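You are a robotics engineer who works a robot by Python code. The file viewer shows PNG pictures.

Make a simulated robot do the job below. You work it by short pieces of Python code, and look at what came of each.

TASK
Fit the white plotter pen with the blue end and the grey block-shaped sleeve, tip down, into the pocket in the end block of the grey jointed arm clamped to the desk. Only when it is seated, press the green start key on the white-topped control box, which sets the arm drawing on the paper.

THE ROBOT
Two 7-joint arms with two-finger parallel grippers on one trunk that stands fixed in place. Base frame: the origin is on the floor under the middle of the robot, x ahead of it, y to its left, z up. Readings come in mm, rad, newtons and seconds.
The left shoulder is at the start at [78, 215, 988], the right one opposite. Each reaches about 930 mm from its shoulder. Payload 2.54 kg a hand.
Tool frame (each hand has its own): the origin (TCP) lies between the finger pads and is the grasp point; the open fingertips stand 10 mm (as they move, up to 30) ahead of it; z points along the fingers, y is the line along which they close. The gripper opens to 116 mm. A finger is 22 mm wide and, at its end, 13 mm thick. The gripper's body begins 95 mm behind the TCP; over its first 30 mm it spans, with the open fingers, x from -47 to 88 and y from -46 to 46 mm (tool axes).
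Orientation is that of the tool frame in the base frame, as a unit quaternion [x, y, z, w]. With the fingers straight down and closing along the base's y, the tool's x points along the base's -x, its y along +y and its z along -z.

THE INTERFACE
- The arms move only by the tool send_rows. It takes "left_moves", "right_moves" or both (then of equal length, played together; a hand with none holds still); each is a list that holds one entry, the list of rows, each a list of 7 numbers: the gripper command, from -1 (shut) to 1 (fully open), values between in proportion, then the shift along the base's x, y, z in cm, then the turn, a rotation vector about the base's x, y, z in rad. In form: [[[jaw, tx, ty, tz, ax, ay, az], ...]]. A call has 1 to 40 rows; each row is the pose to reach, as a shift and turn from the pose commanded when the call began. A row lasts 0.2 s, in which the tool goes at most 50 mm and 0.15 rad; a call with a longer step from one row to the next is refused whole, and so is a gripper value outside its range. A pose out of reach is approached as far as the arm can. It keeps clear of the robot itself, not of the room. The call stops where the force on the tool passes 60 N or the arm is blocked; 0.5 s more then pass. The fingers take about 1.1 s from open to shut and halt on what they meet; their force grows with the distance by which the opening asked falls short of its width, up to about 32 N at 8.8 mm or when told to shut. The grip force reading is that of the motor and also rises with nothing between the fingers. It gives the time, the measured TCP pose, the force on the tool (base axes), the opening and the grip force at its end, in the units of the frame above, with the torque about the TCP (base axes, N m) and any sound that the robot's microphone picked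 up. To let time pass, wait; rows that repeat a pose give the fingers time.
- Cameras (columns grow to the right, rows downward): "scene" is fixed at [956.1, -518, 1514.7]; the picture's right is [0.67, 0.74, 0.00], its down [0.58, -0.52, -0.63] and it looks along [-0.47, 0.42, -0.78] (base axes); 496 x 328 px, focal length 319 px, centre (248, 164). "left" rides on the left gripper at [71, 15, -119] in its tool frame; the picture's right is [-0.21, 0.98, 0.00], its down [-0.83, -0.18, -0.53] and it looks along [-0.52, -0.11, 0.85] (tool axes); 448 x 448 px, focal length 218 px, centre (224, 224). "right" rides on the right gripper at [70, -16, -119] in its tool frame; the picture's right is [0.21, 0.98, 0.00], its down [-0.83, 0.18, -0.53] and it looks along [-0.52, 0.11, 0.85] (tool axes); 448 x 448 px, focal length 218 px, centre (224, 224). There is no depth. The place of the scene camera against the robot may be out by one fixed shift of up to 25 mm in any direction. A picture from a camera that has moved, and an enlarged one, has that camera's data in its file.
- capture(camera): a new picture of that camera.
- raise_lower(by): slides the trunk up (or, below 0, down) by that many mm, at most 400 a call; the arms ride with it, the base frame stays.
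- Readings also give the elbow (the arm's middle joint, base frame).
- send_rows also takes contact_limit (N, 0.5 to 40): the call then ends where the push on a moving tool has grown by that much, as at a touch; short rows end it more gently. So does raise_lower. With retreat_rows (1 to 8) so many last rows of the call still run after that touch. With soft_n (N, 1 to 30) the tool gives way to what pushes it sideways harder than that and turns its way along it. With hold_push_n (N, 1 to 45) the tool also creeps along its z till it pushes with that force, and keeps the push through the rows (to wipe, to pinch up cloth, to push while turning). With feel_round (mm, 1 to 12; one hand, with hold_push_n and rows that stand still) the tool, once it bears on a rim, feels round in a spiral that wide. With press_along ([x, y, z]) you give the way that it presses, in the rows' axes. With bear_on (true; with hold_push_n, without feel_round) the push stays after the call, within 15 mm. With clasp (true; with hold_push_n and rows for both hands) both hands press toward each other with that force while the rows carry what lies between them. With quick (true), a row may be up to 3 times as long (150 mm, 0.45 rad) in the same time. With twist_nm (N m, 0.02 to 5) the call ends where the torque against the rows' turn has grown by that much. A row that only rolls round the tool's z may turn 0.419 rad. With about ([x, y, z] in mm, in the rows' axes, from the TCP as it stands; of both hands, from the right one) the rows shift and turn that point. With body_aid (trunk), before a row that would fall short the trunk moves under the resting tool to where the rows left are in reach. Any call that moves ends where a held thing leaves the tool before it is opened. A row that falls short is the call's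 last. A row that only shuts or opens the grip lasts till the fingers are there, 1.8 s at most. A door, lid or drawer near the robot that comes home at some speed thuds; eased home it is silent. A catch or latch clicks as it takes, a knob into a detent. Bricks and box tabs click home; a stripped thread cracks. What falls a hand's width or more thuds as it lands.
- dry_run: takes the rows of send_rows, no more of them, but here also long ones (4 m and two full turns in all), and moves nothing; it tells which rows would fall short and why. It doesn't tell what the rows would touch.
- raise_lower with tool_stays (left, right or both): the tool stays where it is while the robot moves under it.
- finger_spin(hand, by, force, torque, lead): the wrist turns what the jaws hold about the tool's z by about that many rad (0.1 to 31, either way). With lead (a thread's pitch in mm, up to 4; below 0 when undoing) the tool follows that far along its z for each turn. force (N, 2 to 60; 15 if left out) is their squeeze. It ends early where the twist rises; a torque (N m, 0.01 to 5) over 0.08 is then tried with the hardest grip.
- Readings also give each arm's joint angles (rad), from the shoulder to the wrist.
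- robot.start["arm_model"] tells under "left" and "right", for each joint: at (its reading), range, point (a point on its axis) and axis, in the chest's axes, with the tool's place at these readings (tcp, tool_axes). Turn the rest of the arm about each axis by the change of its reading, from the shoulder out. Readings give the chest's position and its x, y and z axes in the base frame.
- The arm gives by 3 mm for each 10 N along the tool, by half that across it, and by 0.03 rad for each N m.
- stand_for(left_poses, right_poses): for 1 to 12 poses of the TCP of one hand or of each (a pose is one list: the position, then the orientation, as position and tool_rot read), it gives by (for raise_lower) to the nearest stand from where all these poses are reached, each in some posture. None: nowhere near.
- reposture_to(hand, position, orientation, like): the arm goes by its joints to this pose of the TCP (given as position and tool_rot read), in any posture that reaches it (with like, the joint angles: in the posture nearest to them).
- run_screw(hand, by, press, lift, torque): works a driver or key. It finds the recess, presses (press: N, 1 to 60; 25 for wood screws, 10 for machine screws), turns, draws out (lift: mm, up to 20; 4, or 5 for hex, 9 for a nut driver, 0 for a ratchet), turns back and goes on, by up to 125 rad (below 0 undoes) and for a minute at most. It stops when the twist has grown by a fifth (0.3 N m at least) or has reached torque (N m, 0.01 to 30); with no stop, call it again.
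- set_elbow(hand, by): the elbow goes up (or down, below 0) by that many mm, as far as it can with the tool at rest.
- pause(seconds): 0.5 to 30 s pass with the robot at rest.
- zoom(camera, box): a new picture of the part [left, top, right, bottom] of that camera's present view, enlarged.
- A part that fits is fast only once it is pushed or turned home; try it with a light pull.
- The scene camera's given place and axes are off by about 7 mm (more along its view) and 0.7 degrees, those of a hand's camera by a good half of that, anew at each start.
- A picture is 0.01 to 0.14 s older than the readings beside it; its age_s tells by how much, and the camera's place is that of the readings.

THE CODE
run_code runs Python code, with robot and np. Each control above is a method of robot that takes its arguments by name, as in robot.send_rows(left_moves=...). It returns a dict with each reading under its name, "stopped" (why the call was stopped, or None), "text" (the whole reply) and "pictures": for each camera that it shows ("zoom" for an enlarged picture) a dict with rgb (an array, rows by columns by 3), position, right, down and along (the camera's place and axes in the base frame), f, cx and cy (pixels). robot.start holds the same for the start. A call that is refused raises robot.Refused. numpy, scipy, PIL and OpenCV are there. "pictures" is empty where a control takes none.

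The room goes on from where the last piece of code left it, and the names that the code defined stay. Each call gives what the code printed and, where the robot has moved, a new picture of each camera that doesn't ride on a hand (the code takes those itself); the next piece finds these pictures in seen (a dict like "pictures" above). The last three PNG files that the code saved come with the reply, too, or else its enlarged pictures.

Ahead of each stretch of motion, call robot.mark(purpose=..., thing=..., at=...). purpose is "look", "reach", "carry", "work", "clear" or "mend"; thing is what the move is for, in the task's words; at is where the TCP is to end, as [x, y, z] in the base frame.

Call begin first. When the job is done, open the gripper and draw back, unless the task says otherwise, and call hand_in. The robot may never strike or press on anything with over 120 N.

Request:
begin()

```text
The code runs in /workdir/runs/start0.
time_s: 0.0
left_position: [398.5, 87.3, 1046.5]
left_tool_rot: [-0.001, 1.0, 0.0, 0.0]
left_wrist_force: [-0.2, 0.5, -0.8]
left_ft_torque: [-0.04, 0.02, 0.01]
left_opening: 116.1
left_gripper_force: 0.1
left_joint angles: [2.255, 0.609, -1.501, 1.831, 2.253, -1.841, 1.339]
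left_elbow: [308.7, 399.5, 1178.5]
right_position: [327.7, -241.5, 1002.5]
right_tool_rot: [0.0, 1.0, 0.001, 0.001]
right_wrist_force: [0.0, 0.6, 0.5]
right_ft_torque: [0.02, 0.02, 0.02]
right_opening: 115.7
right_gripper_force: 0.0
right_joint angles: [0.096, 2.32, 0.49, 2.183, -0.642, 1.531, -2.389]
right_elbow: [72.0, -466.7, 1232.9]
trunk travel left (down, up): [-225.0, 64.0]
chest position: [48.5, -0.6, 987.5]
chest axes: [[1.0, 0.0, 0.0], [0.0, 1.0, 0.0], [0.0, 0.0, 1.0]]
at 0 s; pictures: scene
```

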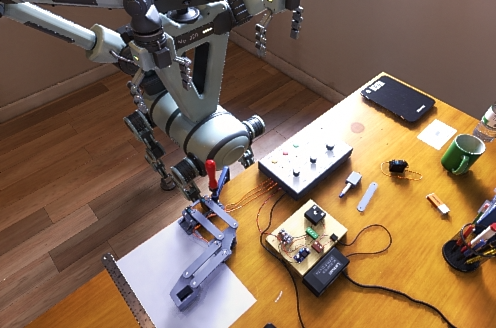

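```python
from PIL import Image
import json
print(robot.start.keys())
print(robot.start['arm_model'])
def save(p,name):
    Image.fromarray(np.asarray(p['rgb']).astype(np.uint8)).save(name)
def info(p):
    return {k:(np.round(v,4).tolist() if not isinstance(v,str) else v) for k,v in p.items() if k!='rgb'}
for c in ['scene','left','right']:
    r=robot.capture(camera=c); p=r['pictures'][c]; print(c,info(p)); 
    if c!='scene': save(p,c+'.png')
    else:
        Image.fromarray(p['rgb']).resize((1488,984),Image.LANCZOS).save('scene.png')
```

```text
dict_keys(['stopped', 'text', 'time_s', 'left_position', 'left_tool_rot', 'left_wrist_force', 'left_ft_torque', 'left_opening', 'left_gripper_force', 'left_joint angles', 'left_elbow', 'right_position', 'right_tool_rot', 'right_wrist_force', 'right_ft_torque', 'right_opening', 'right_gripper_force', 'right_joint angles', 'right_elbow', 'trunk travel left (down, up)', 'chest position', 'chest axes', 'pictures', 'arm_model'])
{'left': {'at': [2.25549, 0.60947, -1.50186, 1.82998, 2.2527, -1.84062, 1.33919], 'range': [[-1.15192, 2.96706], [-0.40143, 2.56563], [-2.56563, 2.56563], [0.03491, 2.51327], [-2.86234, 2.86234], [-2.00713, 2.00713], [-3.00197, 3.00197]], 'point': [[30.0, 150.6, 0.0], [30.0, 215.0, 0.0], [96.7, 275.1, 54.5], [260.3, 399.0, 189.8], [298.8, 303.9, 231.1], [350.3, 87.1, 293.0], [350.3, 87.1, 238.0]], 'axis': [[0.0, -1.0, 0.0], [-0.6325, 0.0, 0.7746], [-0.6351, -0.5724, -0.5186], [0.6615, -0.0565, -0.7478], [-0.2226, 0.9374, -0.2678], [-0.9729, -0.2312, -0.0004], [-0.0007, 0.0012, 1.0]], 'slides': [False, False, False, False, False, False, False], 'tcp': [350.4, 86.9, 58.0], 'tool_axes': [[-1.0, -0.0017, -0.0007], [-0.0017, 1.0, -0.0012], [0.0007, -0.0012, -1.0]]}, 'right': {'at': [0.09582, 2.32007, 0.49044,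 2.18323, -0.64158, 1.53083, -2.38866], 'range': [[-1.15192, 2.96706], [-0.40143, 2.56563], [-2.56563, 2.56563], [0.03491, 2.51327], [-2.86234, 2.86234], [-2.00713, 2.00713], [-3.00197, 3.00197]], 'point': [[30.0, -150.6, 0.0], [30.0, -215.0, 0.0], [23.2, -291.9, 71.2], [24.1, -464.9, 245.8], [112.1, -398.8, 257.5], [280.6, -240.8, 248.3], [280.6, -240.8, 193.3]], 'axis': [[0.0, -1.0, 0.0], [-0.9954, 0.0, -0.0956], [-0.0651, -0.7322, 0.6779], [-0.5305, 0.6008, 0.598], [0.7289, 0.6834, -0.0399], [-0.684, 0.7295, -0.0001], [0.0001, -0.0001, -1.0]], 'slides': [False, False, False, False, False, False, False], 'tcp': [280.6, -240.8, 13.3], 'tool_axes': [[-1.0, -0.0002, -0.0001], [-0.0002, 1.0, -0.0001], [0.0001, -0.0001, -1.0]]}}
scene {'position': [956.1, -518.0, 1514.7], 'right': [0.671, 0.7415, 0.0], 'down': [0.5752, -0.5206, -0.6309], 'along': [-0.4678, 0.4234, -0.7758], 'f': 318.8, 'cx': 248.0, 'cy': 164.0, 'age_s': 0.074}
left {'position': [329.2, 101.2, 1165.2], 'right': [0.2119, 0.9773, -0.0021], 'down': [0.8268, -0.1781, 0.5336], 'along': [0.521, -0.1148, -0.8458], 'f': 217.6, 'cx': 224.0, 'cy': 224.0, 'age_s': 0.033}
right {'position': [258.2, -256.1, 1121.8], 'right': [-0.2141, 0.9769, -0.0004], 'down': [0.8251, 0.1811, 0.5352], 'along': [0.5229, 0.1143, -0.8447], 'f': 217.6, 'cx': 224.0, 'cy': 224.0, 'age_s': 0.031}
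at 0 s; pictures: scene.png, left.png, right.png
```

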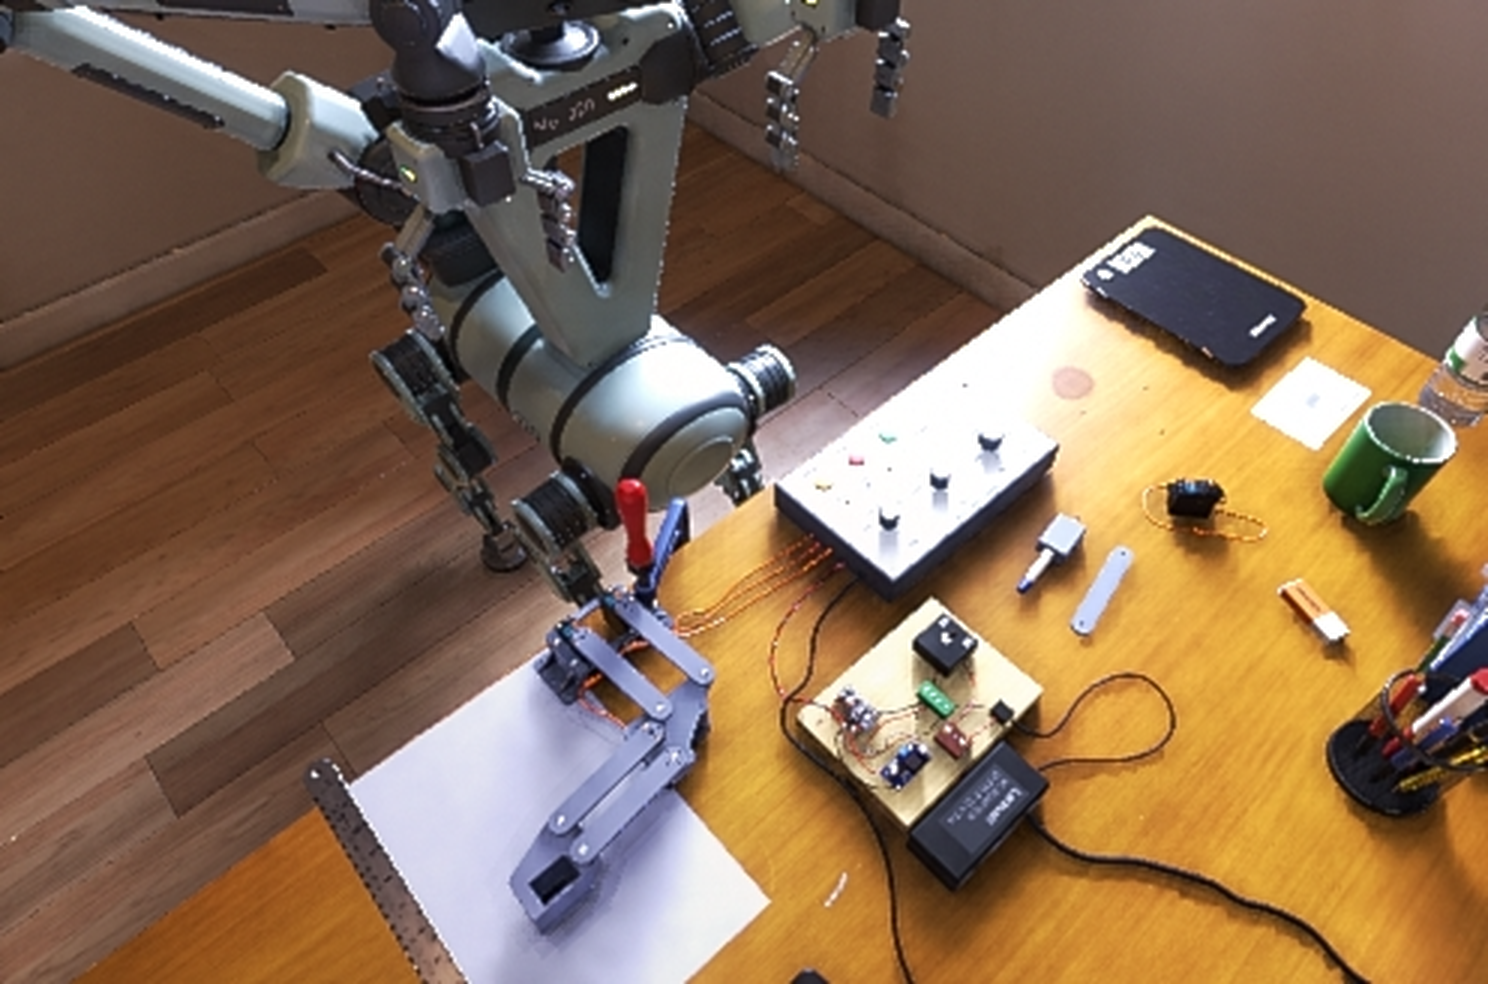

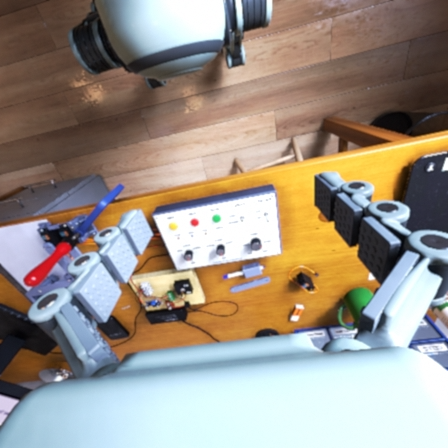

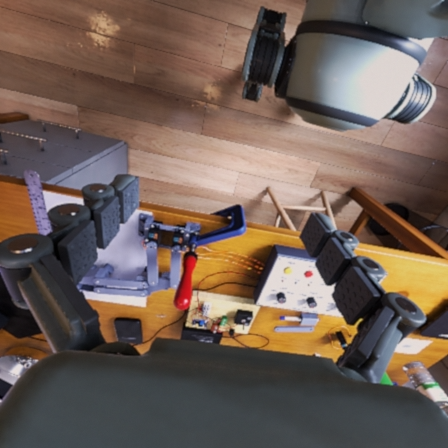

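```python
P={}
def zoom(c,box,name):
    r=robot.zoom(camera=c,box=box); p=r['pictures']['zoom']; P[name]=p; save(p,name+'.png'); print(name,p['rgb'].shape,info(p)); return p
zoom('scene',[325,160,390,220],'s_pen')
zoom('scene',[155,260,225,320],'s_pocket')
zoom('left',[210,245,285,305],'l_pen')
```

```text
s_pen (328, 496, 3) {'position': [956.1, -518.0, 1514.7], 'right': [0.671, 0.7415, 0.0], 'down': [0.5752, -0.5206, -0.6309], 'along': [-0.4678, 0.4234, -0.7758], 'f': 1743.0, 'cx': -350.6, 'cy': 21.9, 'age_s': 0.074}
s_pocket (328, 496, 3) {'position': [956.1, -518.0, 1514.7], 'right': [0.671, 0.7415, 0.0], 'down': [0.5752, -0.5206, -0.6309], 'along': [-0.4678, 0.4234, -0.7758], 'f': 1743.0, 'cx': 565.1, 'cy': -524.8, 'age_s': 0.074}
l_pen (448, 448, 3) {'position': [329.2, 101.2, 1165.2], 'right': [0.2119, 0.9773, -0.0021], 'down': [0.8268, -0.1781, 0.5336], 'along': [0.521, -0.1148, -0.8458], 'f': 1299.8, 'cx': 83.6, 'cy': -80.6, 'age_s': 0.033}
at 0 s; pictures: s_pen.png, s_pocket.png, l_pen.png
```

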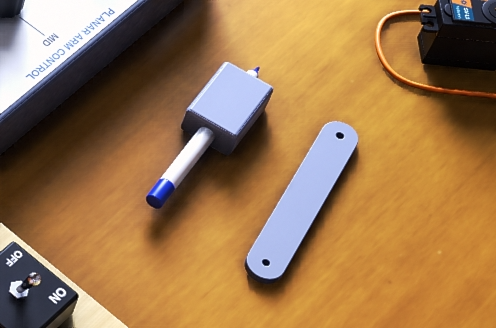

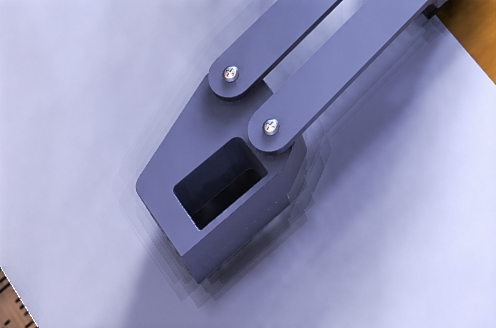

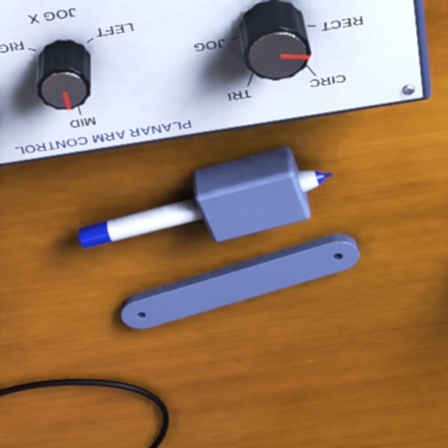

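```python
zoom('right',[265,290,335,360],'r_pen')
zoom('left',[150,185,290,285],'l_box')
zoom('right',[55,205,205,315],'r_arm')
```

```text
r_pen (448, 448, 3) {'position': [258.2, -256.1, 1121.8], 'right': [-0.2141, 0.9769, -0.0004], 'down': [0.8251, 0.1811, 0.5352], 'along': [0.5229, 0.1143, -0.8447], 'f': 1392.7, 'cx': -262.4, 'cy': -422.4, 'age_s': 0.031}
l_box (448, 448, 3) {'position': [329.2, 101.2, 1165.2], 'right': [0.2119, 0.9773, -0.0021], 'down': [0.8268, -0.1781, 0.5336], 'along': [0.521, -0.1148, -0.8458], 'f': 696.3, 'cx': 236.8, 'cy': 188.8, 'age_s': 0.033}
r_arm (448, 448, 3) {'position': [258.2, -256.1, 1121.8], 'right': [-0.2141, 0.9769, -0.0004], 'down': [0.8251, 0.1811, 0.5352], 'along': [0.5229, 0.1143, -0.8447], 'f': 649.9, 'cx': 504.7, 'cy': 116.5, 'age_s': 0.031}
at 0 s; pictures: r_pen.png, l_box.png, r_arm.png
```

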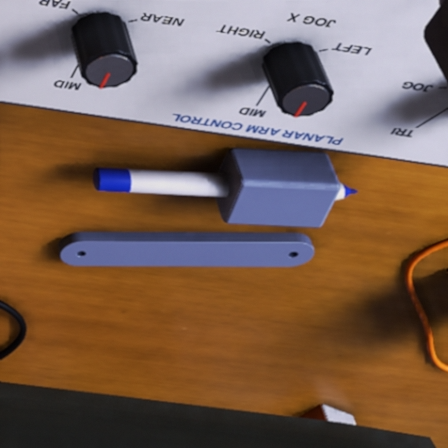

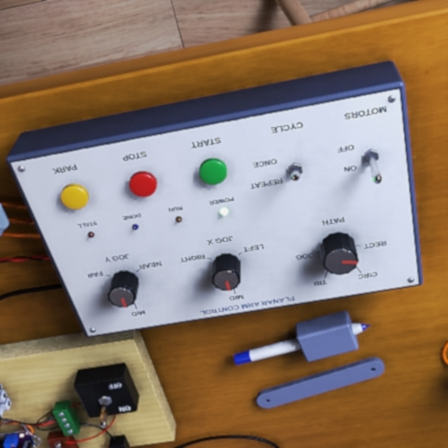

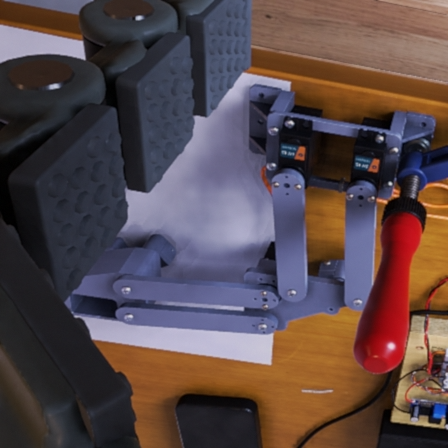

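```python
def ray(p,u,v):
    if isinstance(p,str): p=P[p]
    d=np.array(p['right'])*(u-p['cx'])/p['f']+np.array(p['down'])*(v-p['cy'])/p['f']+np.array(p['along'])
    return np.array(p['position'],float), d/np.linalg.norm(d)
def tri(*obs):
    A=np.zeros((3,3));b=np.zeros(3);rs=[]
    for n,u,v in obs:
        o,d=ray(n,u,v);M=np.eye(3)-np.outer(d,d);A+=M;b+=M@o;rs.append((o,M))
    x=np.linalg.solve(A,b)
    return np.round(x,1),[round(float(np.linalg.norm(M@(x-o))),1) for o,M in rs]
def onz(n,u,v,z):
    o,d=ray(n,u,v);return o+d*(z-o[2])/d[2]
def proj(p,X):
    if isinstance(p,str): p=P[p]
    d=np.array(X,float)-np.array(p['position']);z=d@np.array(p['along'])
    return np.array([p['cx']+p['f']*(d@np.array(p['right']))/z,p['cy']+p['f']*(d@np.array(p['down']))/z])
for nm,o in dict(tip=[('s_pen',258,66),('l_pen',332,175),('r_pen',358,191)],
  h1=[('s_pen',339.5,135.5),('l_pen',338,256.5),('r_pen',293.5,254.5)],
  h2=[('s_pen',266,262),('l_pen',141.5,314.5),('r_pen',81,253.5)],
  end=[('s_pen',154,201),('l_pen',80,238),('r_pen',96,179)]).items():
    print(nm,tri(*o),tri(*o[1:]),tri(*o[:2]))
print('screwA',tri(('s_pocket',231,73.5),('r_arm',126.5,290.5)))
print('screwB',tri(('s_pocket',271,126.5),('r_arm',128.5,317)))
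zoom('scene',[255,130,355,200],'s_box')
zoom('right',[70,280,120,330],'r_pocket')
zoom('scene',[130,150,260,320],'s_arm')
```

```text
tip (array([741.6, 126.3, 748.3]), [3.9, 5.6, 2.4]) (array([731.1, 121.3, 755.8]), [1.5, 1.5]) (array([742.2, 125.6, 746.9]), [4.6, 4.6])
h1 (array([798.2, 123.5, 743.5]), [3.8, 5.8, 2.6]) (array([786.7, 118.5, 751. ]), [1.9, 1.9]) (array([798.7, 122.8, 741.8]), [4.7, 4.7])
h2 (array([818.2,  27.5, 743.5]), [4.1, 6.1, 2.4]) (array([806.7,  24.3, 750.5]), [2.3, 2.3]) (array([818.5,  26.8, 741.7]), [5.0, 5.0])
end (array([757.4,  11.2, 748.3]), [4.7, 6.6, 2.3]) (array([746.3,   8.1, 755.7]), [2.2, 2.2]) (array([757.7,  10.5, 746.6]), [5.5, 5.5])
screwA (array([ 665.5, -444.8,  793.3]), [1.5, 1.5])
screwB (array([ 694.4, -445.6,  793.4]), [1.7, 1.7])
s_box (328, 496, 3) {'position': [956.1, -518.0, 1514.7], 'right': [0.671, 0.7415, 0.0], 'down': [0.5752, -0.5206, -0.6309], 'along': [-0.4678, 0.4234, -0.7758], 'f': 1494.0, 'cx': -19.1, 'cy': 159.3, 'age_s': 0.074}
r_pocket (448, 448, 3) {'position': [258.2, -256.1, 1121.8], 'right': [-0.2141, 0.9769, -0.0004], 'down': [0.8251, 0.1811, 0.5352], 'along': [0.5229, 0.1143, -0.8447], 'f': 1949.8, 'cx': 1379.8, 'cy': -501.8, 'age_s': 0.031}
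s_arm (328, 496, 3) {'position': [956.1, -518.0, 1514.7], 'right': [0.671, 0.7415, 0.0], 'down': [0.5752, -0.5206, -0.6309], 'along': [-0.4678, 0.4234, -0.7758], 'f': 615.2, 'cx': 350.3, 'cy': 27.0, 'age_s': 0.074}
at 0 s; pictures: s_box.png, r_pocket.png, s_arm.png
```

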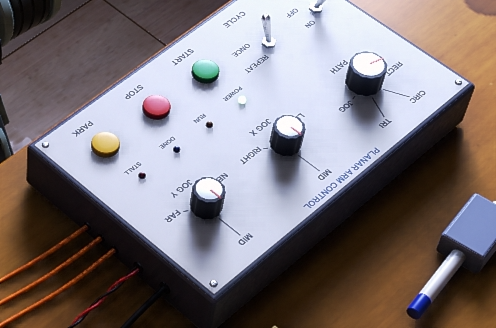

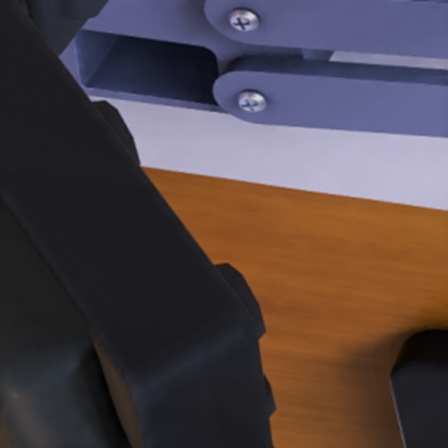

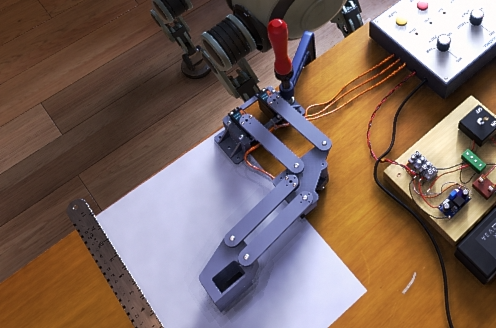

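```python
from PIL import ImageDraw
def crop(n,box,s,out,grid=10,marks=(),gamma=1.0):
    p=P[n] if isinstance(n,str) else n
    a=np.asarray(p['rgb']).astype(float)/255
    a=(a**gamma*255).astype(np.uint8)
    im=Image.fromarray(a).crop(box).resize(((box[2]-box[0])*s,(box[3]-box[1])*s),Image.BICUBIC)
    d=ImageDraw.Draw(im)
    if grid:
        for u in range((box[0]//grid+1)*grid,box[2],grid):
            d.line([((u-box[0])*s,0),((u-box[0])*s,8)],fill=(255,255,0)); d.text(((u-box[0])*s-8,9),str(u),fill=(255,255,0))
        for v in range((box[1]//grid+1)*grid,box[3],grid):
            d.line([(0,(v-box[1])*s),(8,(v-box[1])*s)],fill=(255,255,0)); d.text((10,(v-box[1])*s-5),str(v),fill=(255,255,0))
    for m in marks:
        if len(m)==2 and np.isscalar(m[0]):
            x,y=(m[0]-box[0])*s,(m[1]-box[1])*s; d.ellipse([x-3,y-3,x+3,y+3],outline=(255,0,0))
        else:
            d.line([((q[0]-box[0])*s,(q[1]-box[1])*s) for q in m],fill=(255,0,0))
    im.save(out)
crop('s_pen',(130,50,290,220),6,'a.png')
crop('s_pocket',(125,50,325,300),4,'b.png',gamma=0.6)
crop('l_pen',(60,120,360,280),4,'c.png')
```

```text
at 0 s; pictures: a.png, b.png, c.png
```

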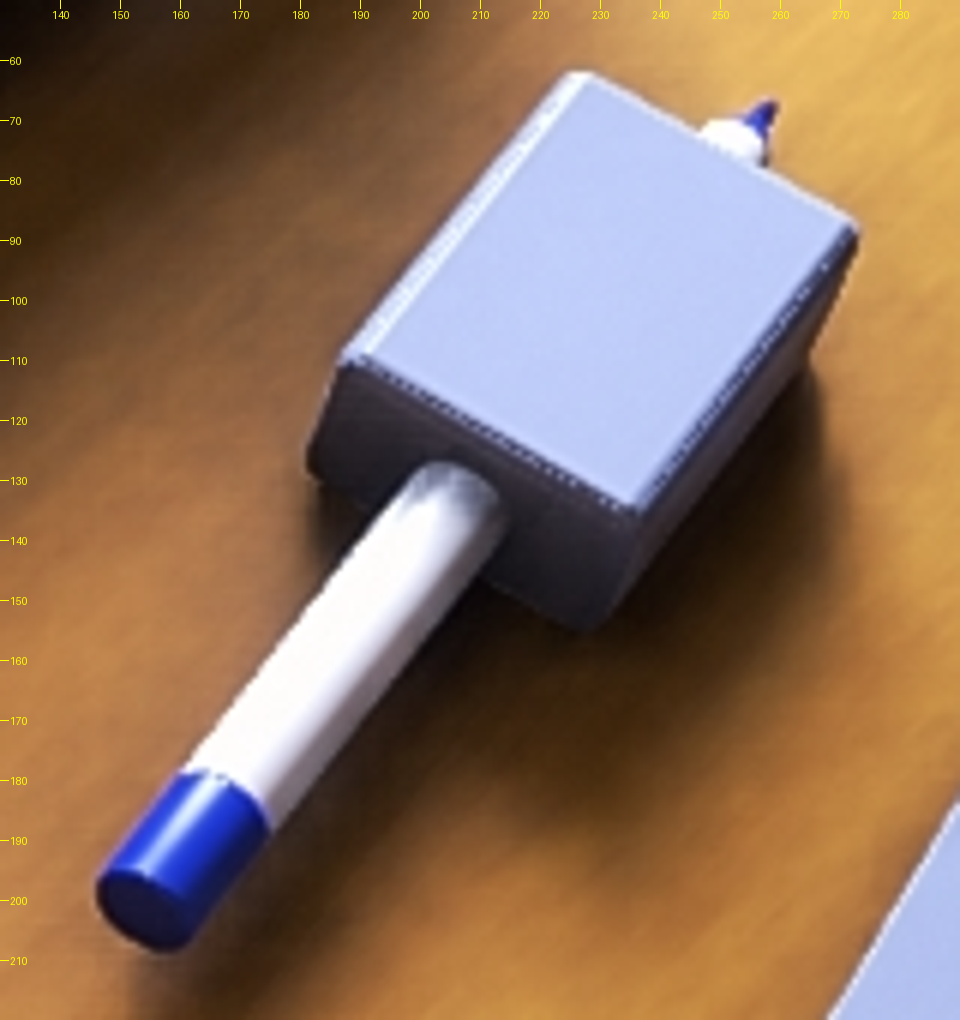

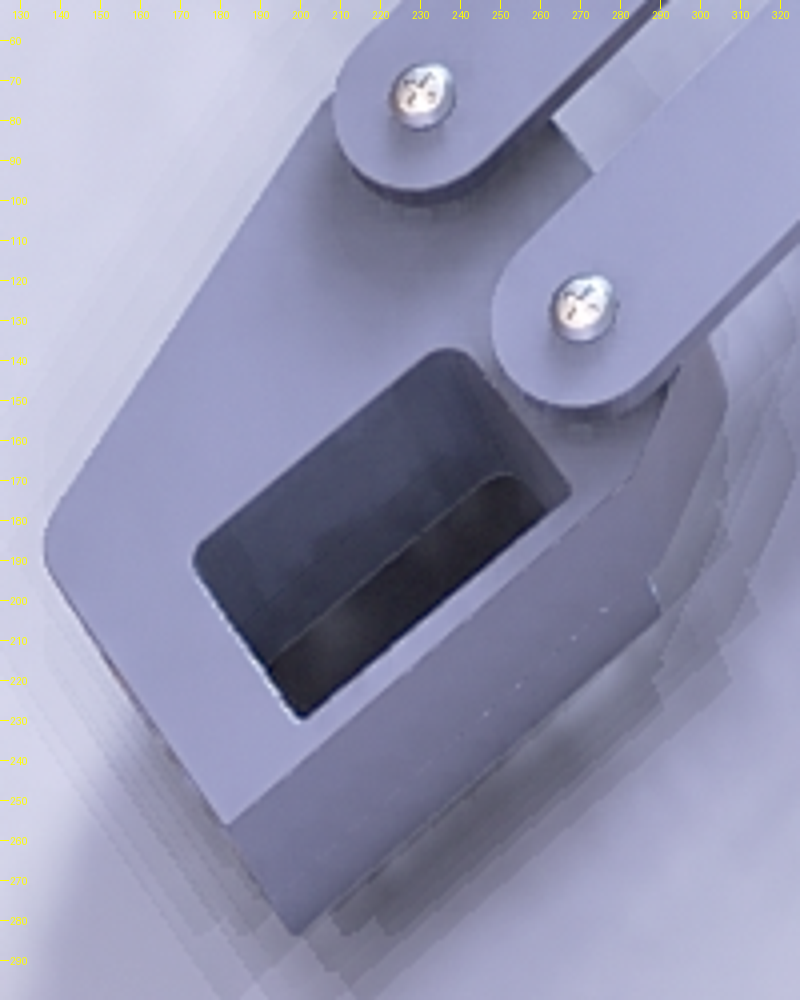

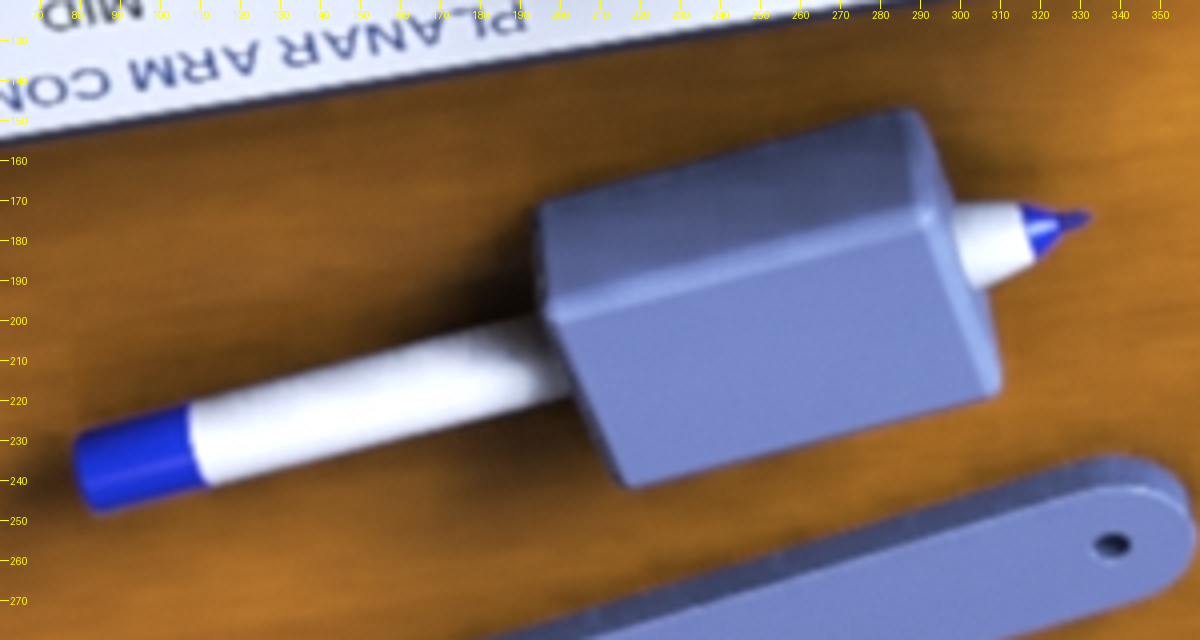

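```python
zoom('right',[250,240,350,340],'r_box')
crop('r_pen',(80,130,380,280),4,'a.png')
zoom('scene',[170,185,260,255],'s_base')
```

```text
r_box (448, 448, 3) {'position': [258.2, -256.1, 1121.8], 'right': [-0.2141, 0.9769, -0.0004], 'down': [0.8251, 0.1811, 0.5352], 'along': [0.5229, 0.1143, -0.8447], 'f': 974.9, 'cx': -116.5, 'cy': -71.7, 'age_s': 0.031}
s_base (328, 496, 3) {'position': [956.1, -518.0, 1514.7], 'right': [0.671, 0.7415, 0.0], 'down': [0.5752, -0.5206, -0.6309], 'along': [-0.4678, 0.4234, -0.7758], 'f': 1494.0, 'cx': 402.6, 'cy': -98.4, 'age_s': 0.074}
at 0 s; pictures: r_box.png, a.png, s_base.png
```

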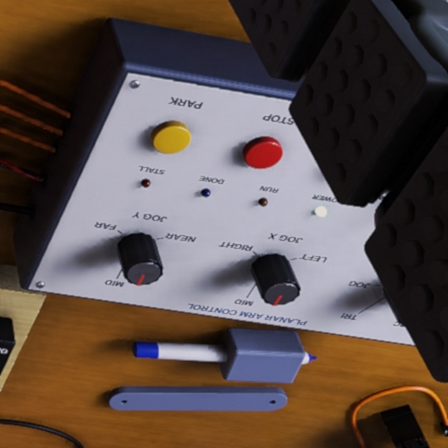

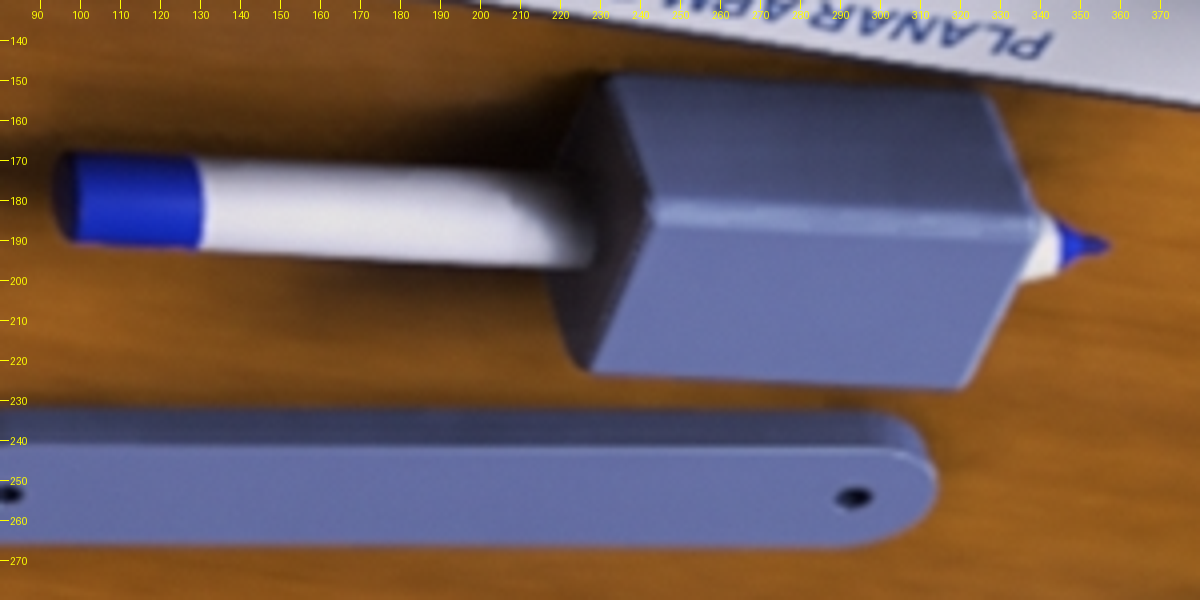

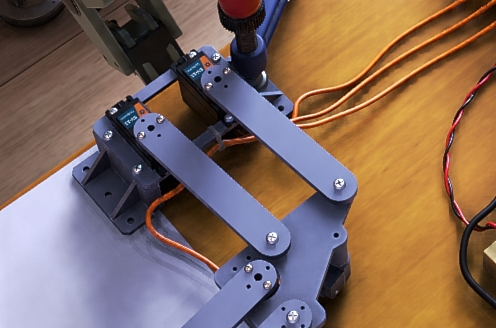

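```python
from scipy.optimize import least_squares
from scipy.spatial.transform import Rotation as Rot
OBS={
 'tip':[('s_pen',258.7,67),('l_pen',332.3,174),('r_pen',357.3,191.2)],
 'h1':[('s_pen',339.5,135.5),('l_pen',338,256.3),('r_pen',293.5,254.3)],
 'h2':[('s_pen',266,262),('l_pen',141.5,314.5),('r_pen',82,253.5)],
 'end':[('s_pen',155,201.5),('r_pen',96.5,179)],
 'scrA':[('s_pocket',230.5,73.5),('r_pocket',244,20)],
 'scrB':[('s_pocket',271,126.5),('r_pocket',252.5,101.5)],
 'yel':[('s_box',105,143),('l_box',74.5,197),('r_box',171.5,138)],
 'red':[('s_box',156,105.5),('l_box',143,185),('r_box',263,153)],
 'grn':[('s_box',205.5,69.5),('l_box',213,172)],
 'stall':[('s_box',142,175.5),('l_box',91,235),('r_box',145.5,183.5)],
 'done':[('s_box',177,149.5),('l_box',135.5,227),('r_box',205.5,193)],
 'run':[('s_box',209.5,124.5),('l_box',179,219.5),('r_box',263,202.5)],
 'bs1':[('s_box',46,144.5),('l_box',21.5,169),('r_box',135,84.5)],
 'bs2':[('s_box',213.5,283),('l_box',92.5,330.5),('r_box',40,285)],
 'bs3':[('s_box',458,82.5),('l_box',411,280.5)],
 'j1':[('s_base',272,238),('r_arm',292,294)],
 'j2':[('s_base',339.5,184),('r_arm',357.5,303)],
 'j3':[('s_base',293,317),('r_arm',263,327)],
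}
def camof(n): return {'s':0,'l':1,'r':2}[n[0]]
def corr(p,e):
    R=np.array([p['right'],p['down'],p['along']],float).T
    q=dict(p); q['position']=np.array(p['position'],float)+R@e[:3]
    R2=R@Rot.from_rotvec(e[3:]).as_matrix(); q['right'],q['down'],q['along']=R2.T
    return q
SIG=np.array([[12,12,14,.008,.008,.008],[2.5,2.5,3,.005,.005,.005],[2.5,2.5,3,.005,.005,.005]])
def BA(OBS,extra=None,sig=0.7):
    names=list(OBS); X0=[tri(*OBS[n])[0] for n in names]
    def res(x):
        E=x[:18].reshape(3,6); X=x[18:].reshape(-1,3); r=[(E/SIG).ravel()]
        C={}
        for i,n in enumerate(names):
            for pn,u,v in OBS[n]:
                if pn not in C: C[pn]=corr(P[pn],E[camof(pn)])
                r.append((proj(C[pn],X[i])-[u,v])/sig)
        if extra: r.append(np.array(extra(dict(zip(names,X)),E)))
        return np.concatenate(r)
    s=least_squares(res,np.r_[np.zeros(18),np.ravel(X0)],x_scale=np.r_[SIG.ravel(),np.ones(3*len(names))],loss='soft_l1')
    E=s.x[:18].reshape(3,6); X=dict(zip(names,s.x[18:].reshape(-1,3)))
    return E,X,s
def flat(X,E): return [(X['h1'][2]-X['h2'][2])/.3,(X['bs1'][2]-X['bs2'][2])/.3*0,(X['scrA'][2]-X['scrB'][2])/.3,(X['j3'][2]-X['scrB'][2])/1]
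E,X,s=BA(OBS,flat)
np.set_printoptions(precision=3,suppress=True,linewidth=150)
print(E,np.sqrt(np.mean(s.fun**2)))
for n in X: print(n,X[n].round(1),[ (proj(corr(P[pn],E[camof(pn)]),X[n])-[u,v]).round(1).tolist() for pn,u,v in OBS[n]])
```

```text
[[-4.459 -6.895  9.906  0.    -0.004  0.002]
 [ 0.834  0.658 -0.301 -0.004 -0.001 -0.001]
 [-0.767 -0.574  0.306  0.002  0.002  0.001]] 0.28667435242846395
tip [733.5 122.2 754.5] [[-0.0, -0.1], [0.1, -0.1], [-0.2, 0.1]]
h1 [788.7 119.3 750.1] [[0.2, -0.1], [-0.1, -0.1], [-0.0, -0.1]]
h2 [808.6  24.9 750.1] [[-0.0, -0.1], [0.0, 0.2], [-0.1, -0.0]]
end [749.6   9.4 754.2] [[-0.4, 0.6], [0.5, 0.2]]
scrA [ 655.2 -442.3  798.7] [[-0.1, -0.0], [0.0, 0.0]]
scrB [ 684.1 -442.8  798.7] [[-0.1, 0.1], [0.1, -0.0]]
yel [548.4 -54.4 787.7] [[0.1, 0.0], [-0.1, -0.2], [-0.0, 0.1]]
red [548.5  -8.3 787.8] [[-0.1, 0.4], [-0.1, -0.6], [0.2, 0.5]]
grn [548.7  38.1 788.4] [[-0.3, 0.1], [0.3, 0.2]]
stall [581.3 -54.6 785.8] [[0.2, -0.2], [-0.1, 0.1], [-0.1, -0.2]]
done [581.4 -23.3 785.7] [[0.1, -0.2], [0.1, 0.3], [-0.1, -0.2]]
run [581.4   6.9 786. ] [[0.0, -0.2], [0.1, 0.3], [-0.1, -0.2]]
bs1 [522.8 -81.3 785.2] [[-0.2, 0.0], [0.1, 0.0], [0.0, 0.1]]
bs2 [665.5 -81.9 785.6] [[-0.0, 0.2], [-0.1, 0.1], [0.2, -0.0]]
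bs3 [666.1 153.5 785.8] [[0.2, -0.1], [-0.2, -0.1]]
j1 [ 633.9 -328.3  798.8] [[0.3, -0.1], [-0.4, -0.2]]
j2 [ 633.6 -281.9  798.7] [[0.1, -0.1], [-0.2, -0.1]]
j3 [ 674.4 -347.7  798.4] [[0.1, -0.1], [-0.3, -0.0]]
at 0 s; pictures: none, as the robot has not moved
```

```python
def CP(n): return corr(P[n],E[camof(n)])
def ctri(*obs): return tri(*[(CP(n),u,v) for n,u,v in obs])
def conz(n,u,v,z): return onz(CP(n),u,v,z).round(1)
# sleeve top face corners (outer, with rounding)
c1=ctri(('s_pen',188,108.5),('l_pen',197.5,199),('r_pen',243,184))
c2=ctri(('s_pen',226,62),('l_pen',292,174),('r_pen',339,187))
c3=ctri(('s_pen',272.5,88),('l_pen',310,218),('r_pen',321,227))
c4=ctri(('s_pen',235.5,135),('l_pen',217,242),('r_pen',227.5,222.5))
for c in (c1,c2,c3,c4): print(c)
print(np.linalg.norm(c1[0]-c2[0]),np.linalg.norm(c2[0]-c3[0]),np.linalg.norm(c3[0]-c4[0]),np.linalg.norm(c4[0]-c1[0]))
crop('r_pocket',(50,0,300,140),5,'a.png',gamma=0.6)
for z in (790,793):
    print(z,[conz('s_pocket',u,v,z) for u,v in [(171,189),(238,134),(268,173),(200,230.5),(181.5,256)]])
```

```text
(array([727.4,  64. , 763.3]), [0.1, 0.2, 0.2])
(array([721.9, 105.2, 762.6]), [0.0, 0.1, 0.1])
(array([749.2, 109.4, 762.7]), [0.3, 0.2, 0.3])
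(array([754.5,  68.3, 763.3]), [0.1, 0.1, 0.1])
41.57138438878359 27.62136853959274 41.44466189993592 27.439023306233064
790 [array([ 674.1, -486.2,  790. ]), array([ 674.3, -453.6,  790. ]), array([ 695.1, -453.7,  790. ]), array([ 695. , -486.7,  790. ]), array([ 698.1, -497.5,  790. ])]
793 [array([ 675.2, -486.3,  793. ]), array([ 675.4, -453.9,  793. ]), array([ 696.2, -453.9,  793. ]), array([ 696.1, -486.8,  793. ]), array([ 699.1, -497.5,  793. ])]
at 0 s; pictures: a.png
```

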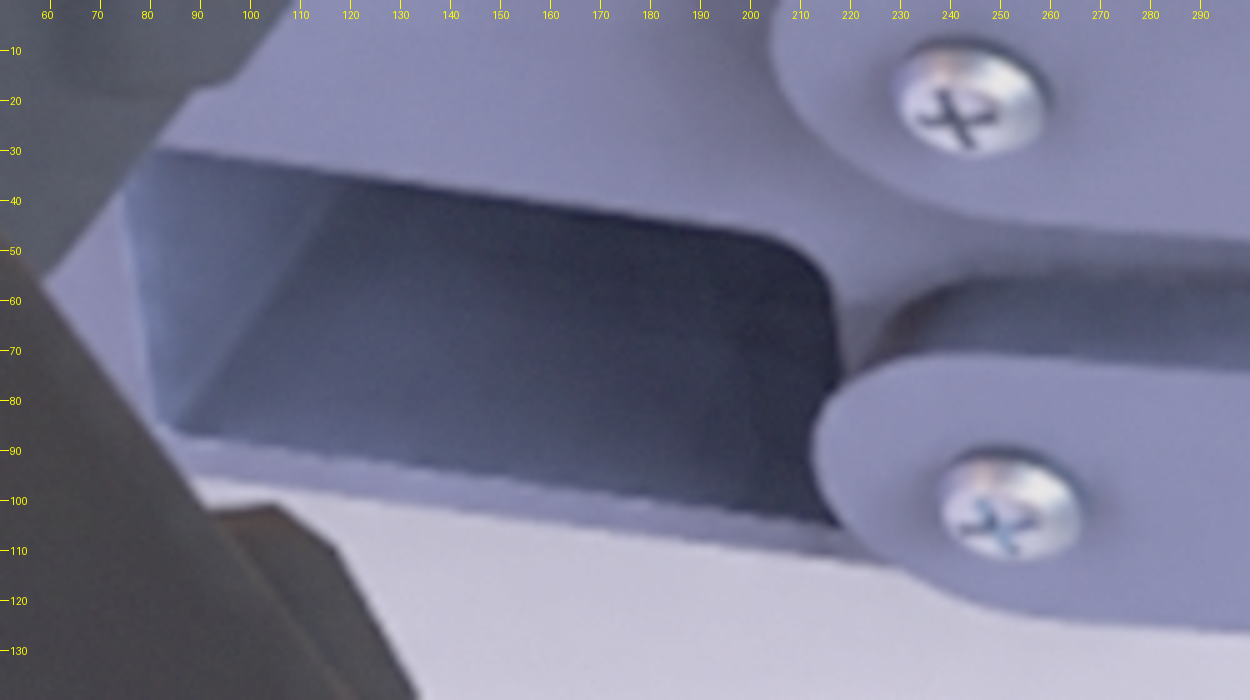

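```python
zoom('scene',[340,168,368,190],'s_pen2')
zoom('right',[294,308,324,330],'r_pen2')
zoom('left',[238,260,268,290],'l_pen2')
crop('s_pen2',(60,20,400,328),3,'a.png',gamma=0.5,grid=20)
crop('r_pen2',(0,80,448,380),3,'b.png',gamma=0.5,grid=20)
crop('l_pen2',(0,80,448,448),2,'c.png',gamma=0.6,grid=20)
```

```text
s_pen2 (328, 496, 3) {'position': [956.1, -518.0, 1514.7], 'right': [0.671, 0.7415, 0.0], 'down': [0.5752, -0.5206, -0.6309], 'along': [-0.4678, 0.4234, -0.7758], 'f': 4753.6, 'cx': -1332.4, 'cy': -59.6, 'age_s': 0.074}
r_pen2 (448, 448, 3) {'position': [258.2, -256.1, 1121.8], 'right': [-0.2141, 0.9769, -0.0004], 'down': [0.8251, 0.1811, 0.5352], 'along': [0.5229, 0.1143, -0.8447], 'f': 3249.6, 'cx': -1045.3, 'cy': -1194.7, 'age_s': 0.031}
l_pen2 (448, 448, 3) {'position': [329.2, 101.2, 1165.2], 'right': [0.2119, 0.9773, -0.0021], 'down': [0.8268, -0.1781, 0.5336], 'along': [0.521, -0.1148, -0.8458], 'f': 3249.6, 'cx': -209.1, 'cy': -537.6, 'age_s': 0.033}
at 0 s; pictures: a.png, b.png, c.png
```

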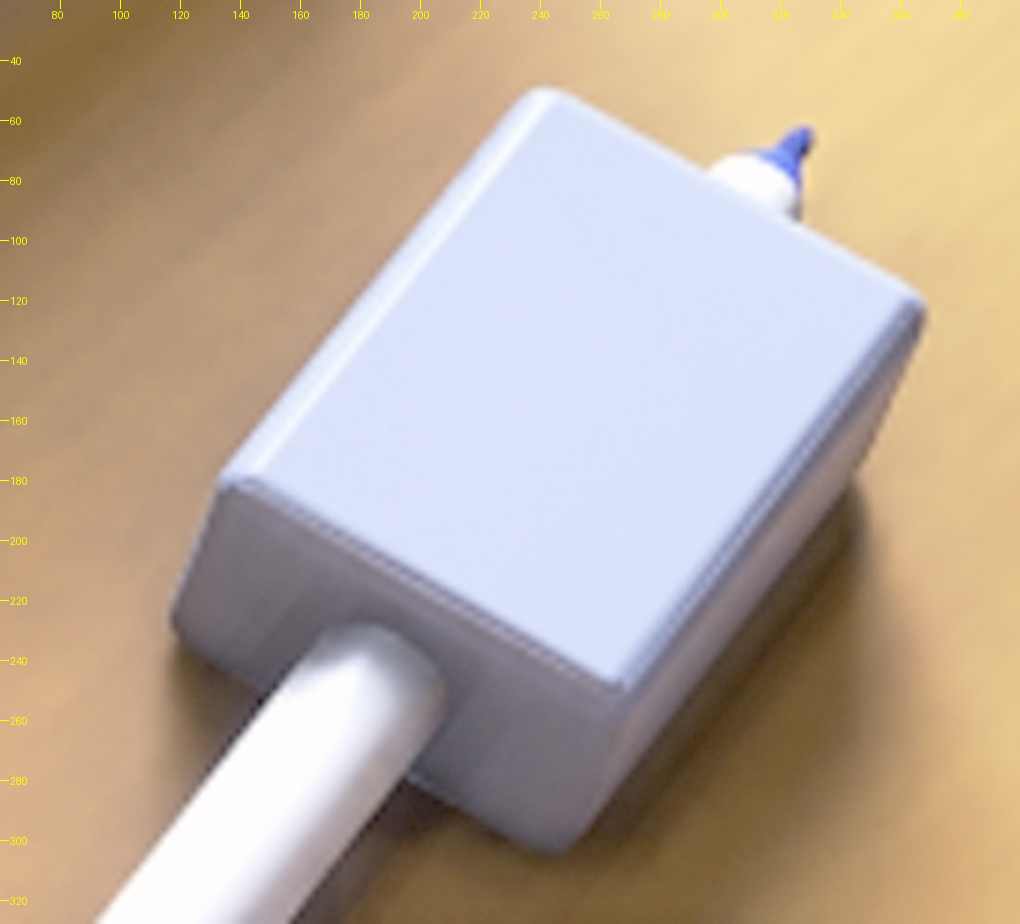

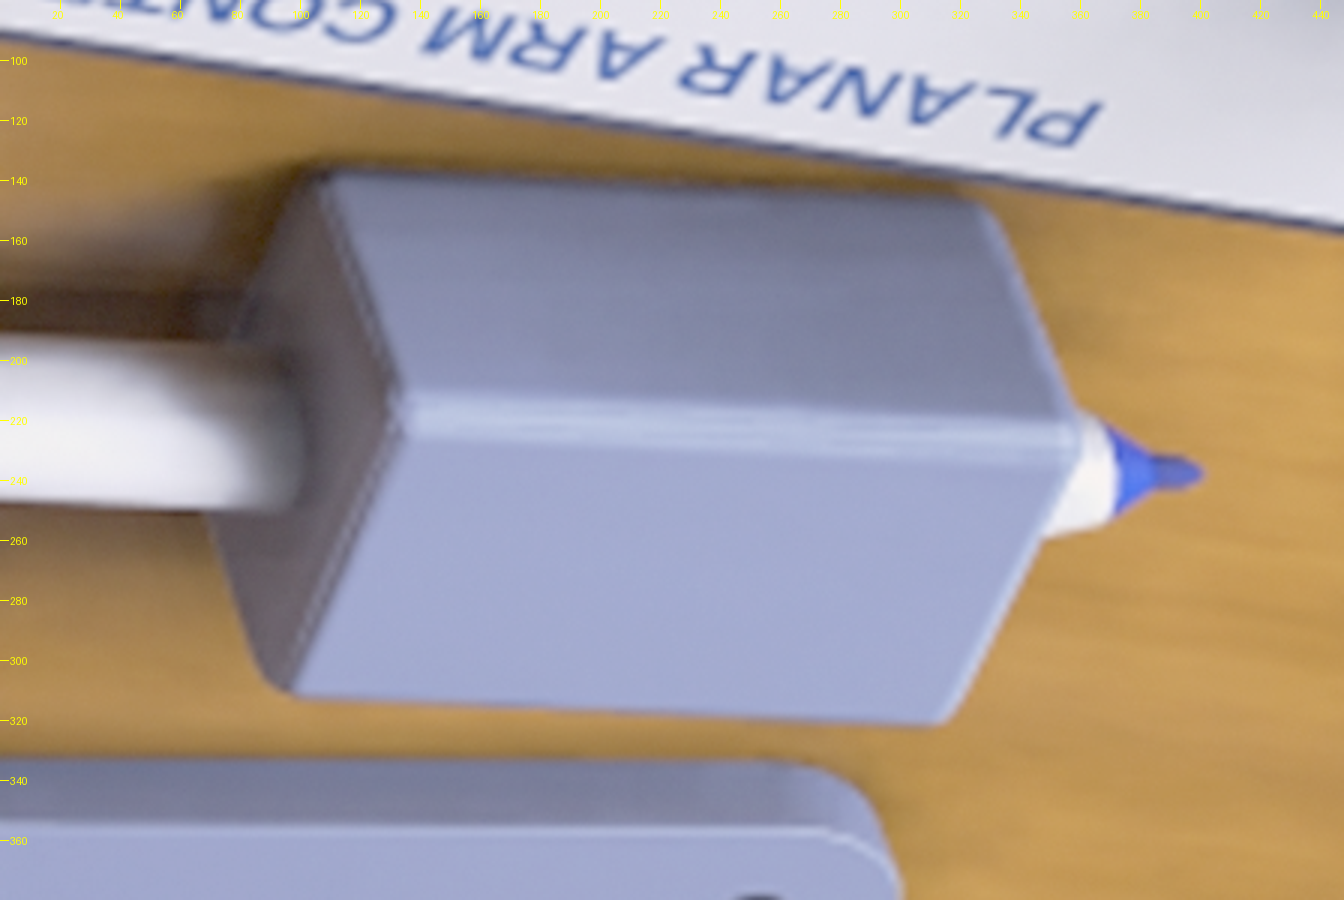

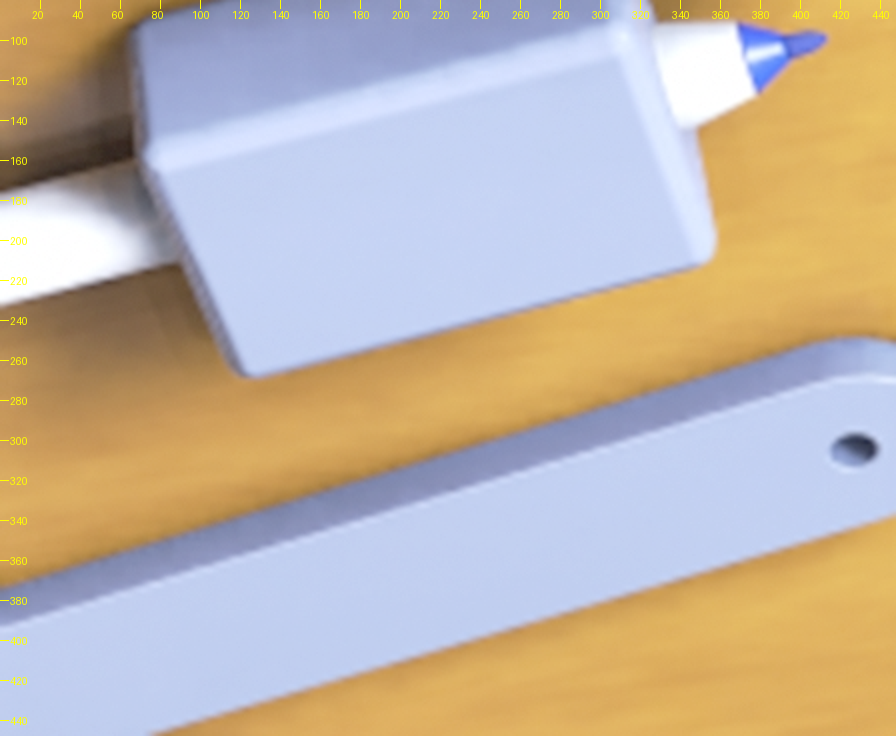

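```python
from scipy.spatial import ConvexHull
import cv2
def sleeve_pts(W,T,L,rt,rb,re=1.2):
    pts=[]
    for sl in (-1,1):
        for ph in np.linspace(0,np.pi/2,4):
            ins=re*(1-np.cos(ph)); l=sl*(L/2-re+re*np.sin(ph))
            for sw in (-1,1):
                for st in (-1,1):
                    r=rt if st>0 else rb
                    rr=max(r-ins,0.05)
                    for t in np.linspace(0,np.pi/2,6):
                        pts.append([sw*(W/2-ins-rr+rr*np.cos(t)),l,st*(T/2-ins-rr+rr*np.sin(t))])
    return np.array(pts)
def projm(p,Xs):
    d=np.asarray(Xs,float)-np.array(p['position']);z=d@np.array(p['along'])
    return np.c_[p['cx']+p['f']*(d@np.array(p['right']))/z,p['cy']+p['f']*(d@np.array(p['down']))/z]
def hull(p,Xs):
    uv=projm(p,Xs);h=ConvexHull(uv);return uv[h.vertices],h.equations
# silhouette points read from the crops (crop px -> picture px)
def c2p(box,s,pts): return np.array(pts,float)/s+box[:2]
SIL={'s_pen2':c2p((60,20),3,[(543,87),(520,97),(370,285),(222,470),(195,545),(170,620),(180,640),(240,678),(470,815),(525,847),(552,853),(578,841),(715,665),(855,480),(895,392),(926,316),(918,295),(850,255),(640,130),(565,91)]),
 'r_pen2':c2p((0,80),3,[(345,170),(650,185),(970,200),(995,213),(1040,320),(1000,622),(945,722),(620,712),(300,698),(265,682),(230,585),(265,265),(310,185)]),
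 'l_pen2':c2p((0,80),2,[(132,35),(135,130),(195,285),(235,368),(255,378),(480,322),(705,265),(716,238),(702,150)])}
def sil_res(x,fixed=None):
    cx,cy,cz,yaw,W,T,L,rt,rb=x[:9]
    Xs=Rot.from_rotvec([0,0,yaw]).apply(sleeve_pts(W,T,L,rt,rb))+[cx,cy,cz]
    r=[]
    for i,n in enumerate(SIL):
        _,eq=hull(CP(n),Xs)
        q=SIL[n]+x[9+2*i:11+2*i]
        r.append((q@eq[:,:2].T+eq[:,2]).max(1))
    r.append(x[9:]/2)
    return np.concatenate(r)
s=least_squares(sil_res,np.r_[738.3,86.7,754.4,0.142,30,19,43,2,2,np.zeros(6)],diff_step=1e-4,x_scale=[1,1,1,.03,1,1,1,1,1]+[1]*6)
print(s.x,np.sqrt(np.mean(s.fun**2)));SL=s.x.copy()
print(s.fun.round(1))
Xs=Rot.from_rotvec([0,0,SL[3]]).apply(sleeve_pts(*SL[4:9]))+SL[:3]
h,_=hull(CP('s_pen2'),Xs);h=h-SL[9:11]
crop('s_pen2',(60,20,400,328),3,'a.png',gamma=0.5,grid=20,marks=[list(h)+[h[0]]])
```

```text
[738.682  86.594 754.393   0.141  29.79   17.884  43.323   2.367   2.407   1.219  -0.307  -0.563  -0.684  -0.344   0.487] 0.8867705950681172
[ 0.   0.2  0.6  1.1 -1.1 -1.2 -0.5 -0.   0.9  0.9 -0.1  0.1  1.2  1.4 -1.3 -1.7 -0.8 -0.8  1.5  0.7  0.7  0.3  0.2  0.1 -0.5 -1.1 -0.2  0.3  0.3
 -0.3  0.2  0.5 -2.6 -0.9  2.   1.  -0.4 -0.6  0.1  0.3  0.   1.7  0.6 -0.2 -0.3 -0.3 -0.2  0.2]
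at 0 s; pictures: a.png
```

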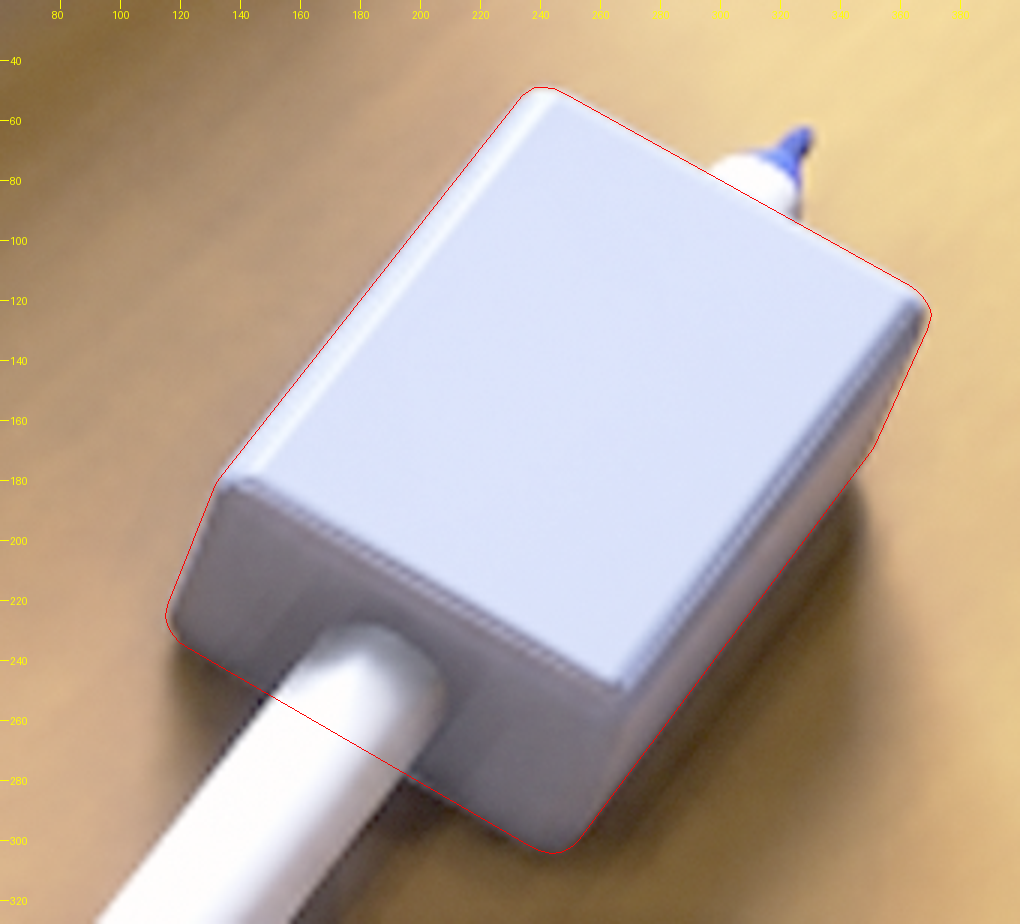

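```python
zoom('scene',[185,145,255,215],'s_clamp')
zoom('right',[160,195,280,315],'r_clamp')
zoom('left',[10,170,140,300],'l_clamp')
```

```text
s_clamp (328, 496, 3) {'position': [956.1, -518.0, 1514.7], 'right': [0.671, 0.7415, 0.0], 'down': [0.5752, -0.5206, -0.6309], 'along': [-0.4678, 0.4234, -0.7758], 'f': 1494.0, 'cx': 379.2, 'cy': 89.0, 'age_s': 0.074}
r_clamp (448, 448, 3) {'position': [258.2, -256.1, 1121.8], 'right': [-0.2141, 0.9769, -0.0004], 'down': [0.8251, 0.1811, 0.5352], 'along': [0.5229, 0.1143, -0.8447], 'f': 812.4, 'cx': 238.9, 'cy': 108.3, 'age_s': 0.031}
l_clamp (448, 448, 3) {'position': [329.2, 101.2, 1165.2], 'right': [0.2119, 0.9773, -0.0021], 'down': [0.8268, -0.1781, 0.5336], 'along': [0.521, -0.1148, -0.8458], 'f': 749.9, 'cx': 737.5, 'cy': 186.1, 'age_s': 0.033}
at 0 s; pictures: s_clamp.png, r_clamp.png, l_clamp.png
```

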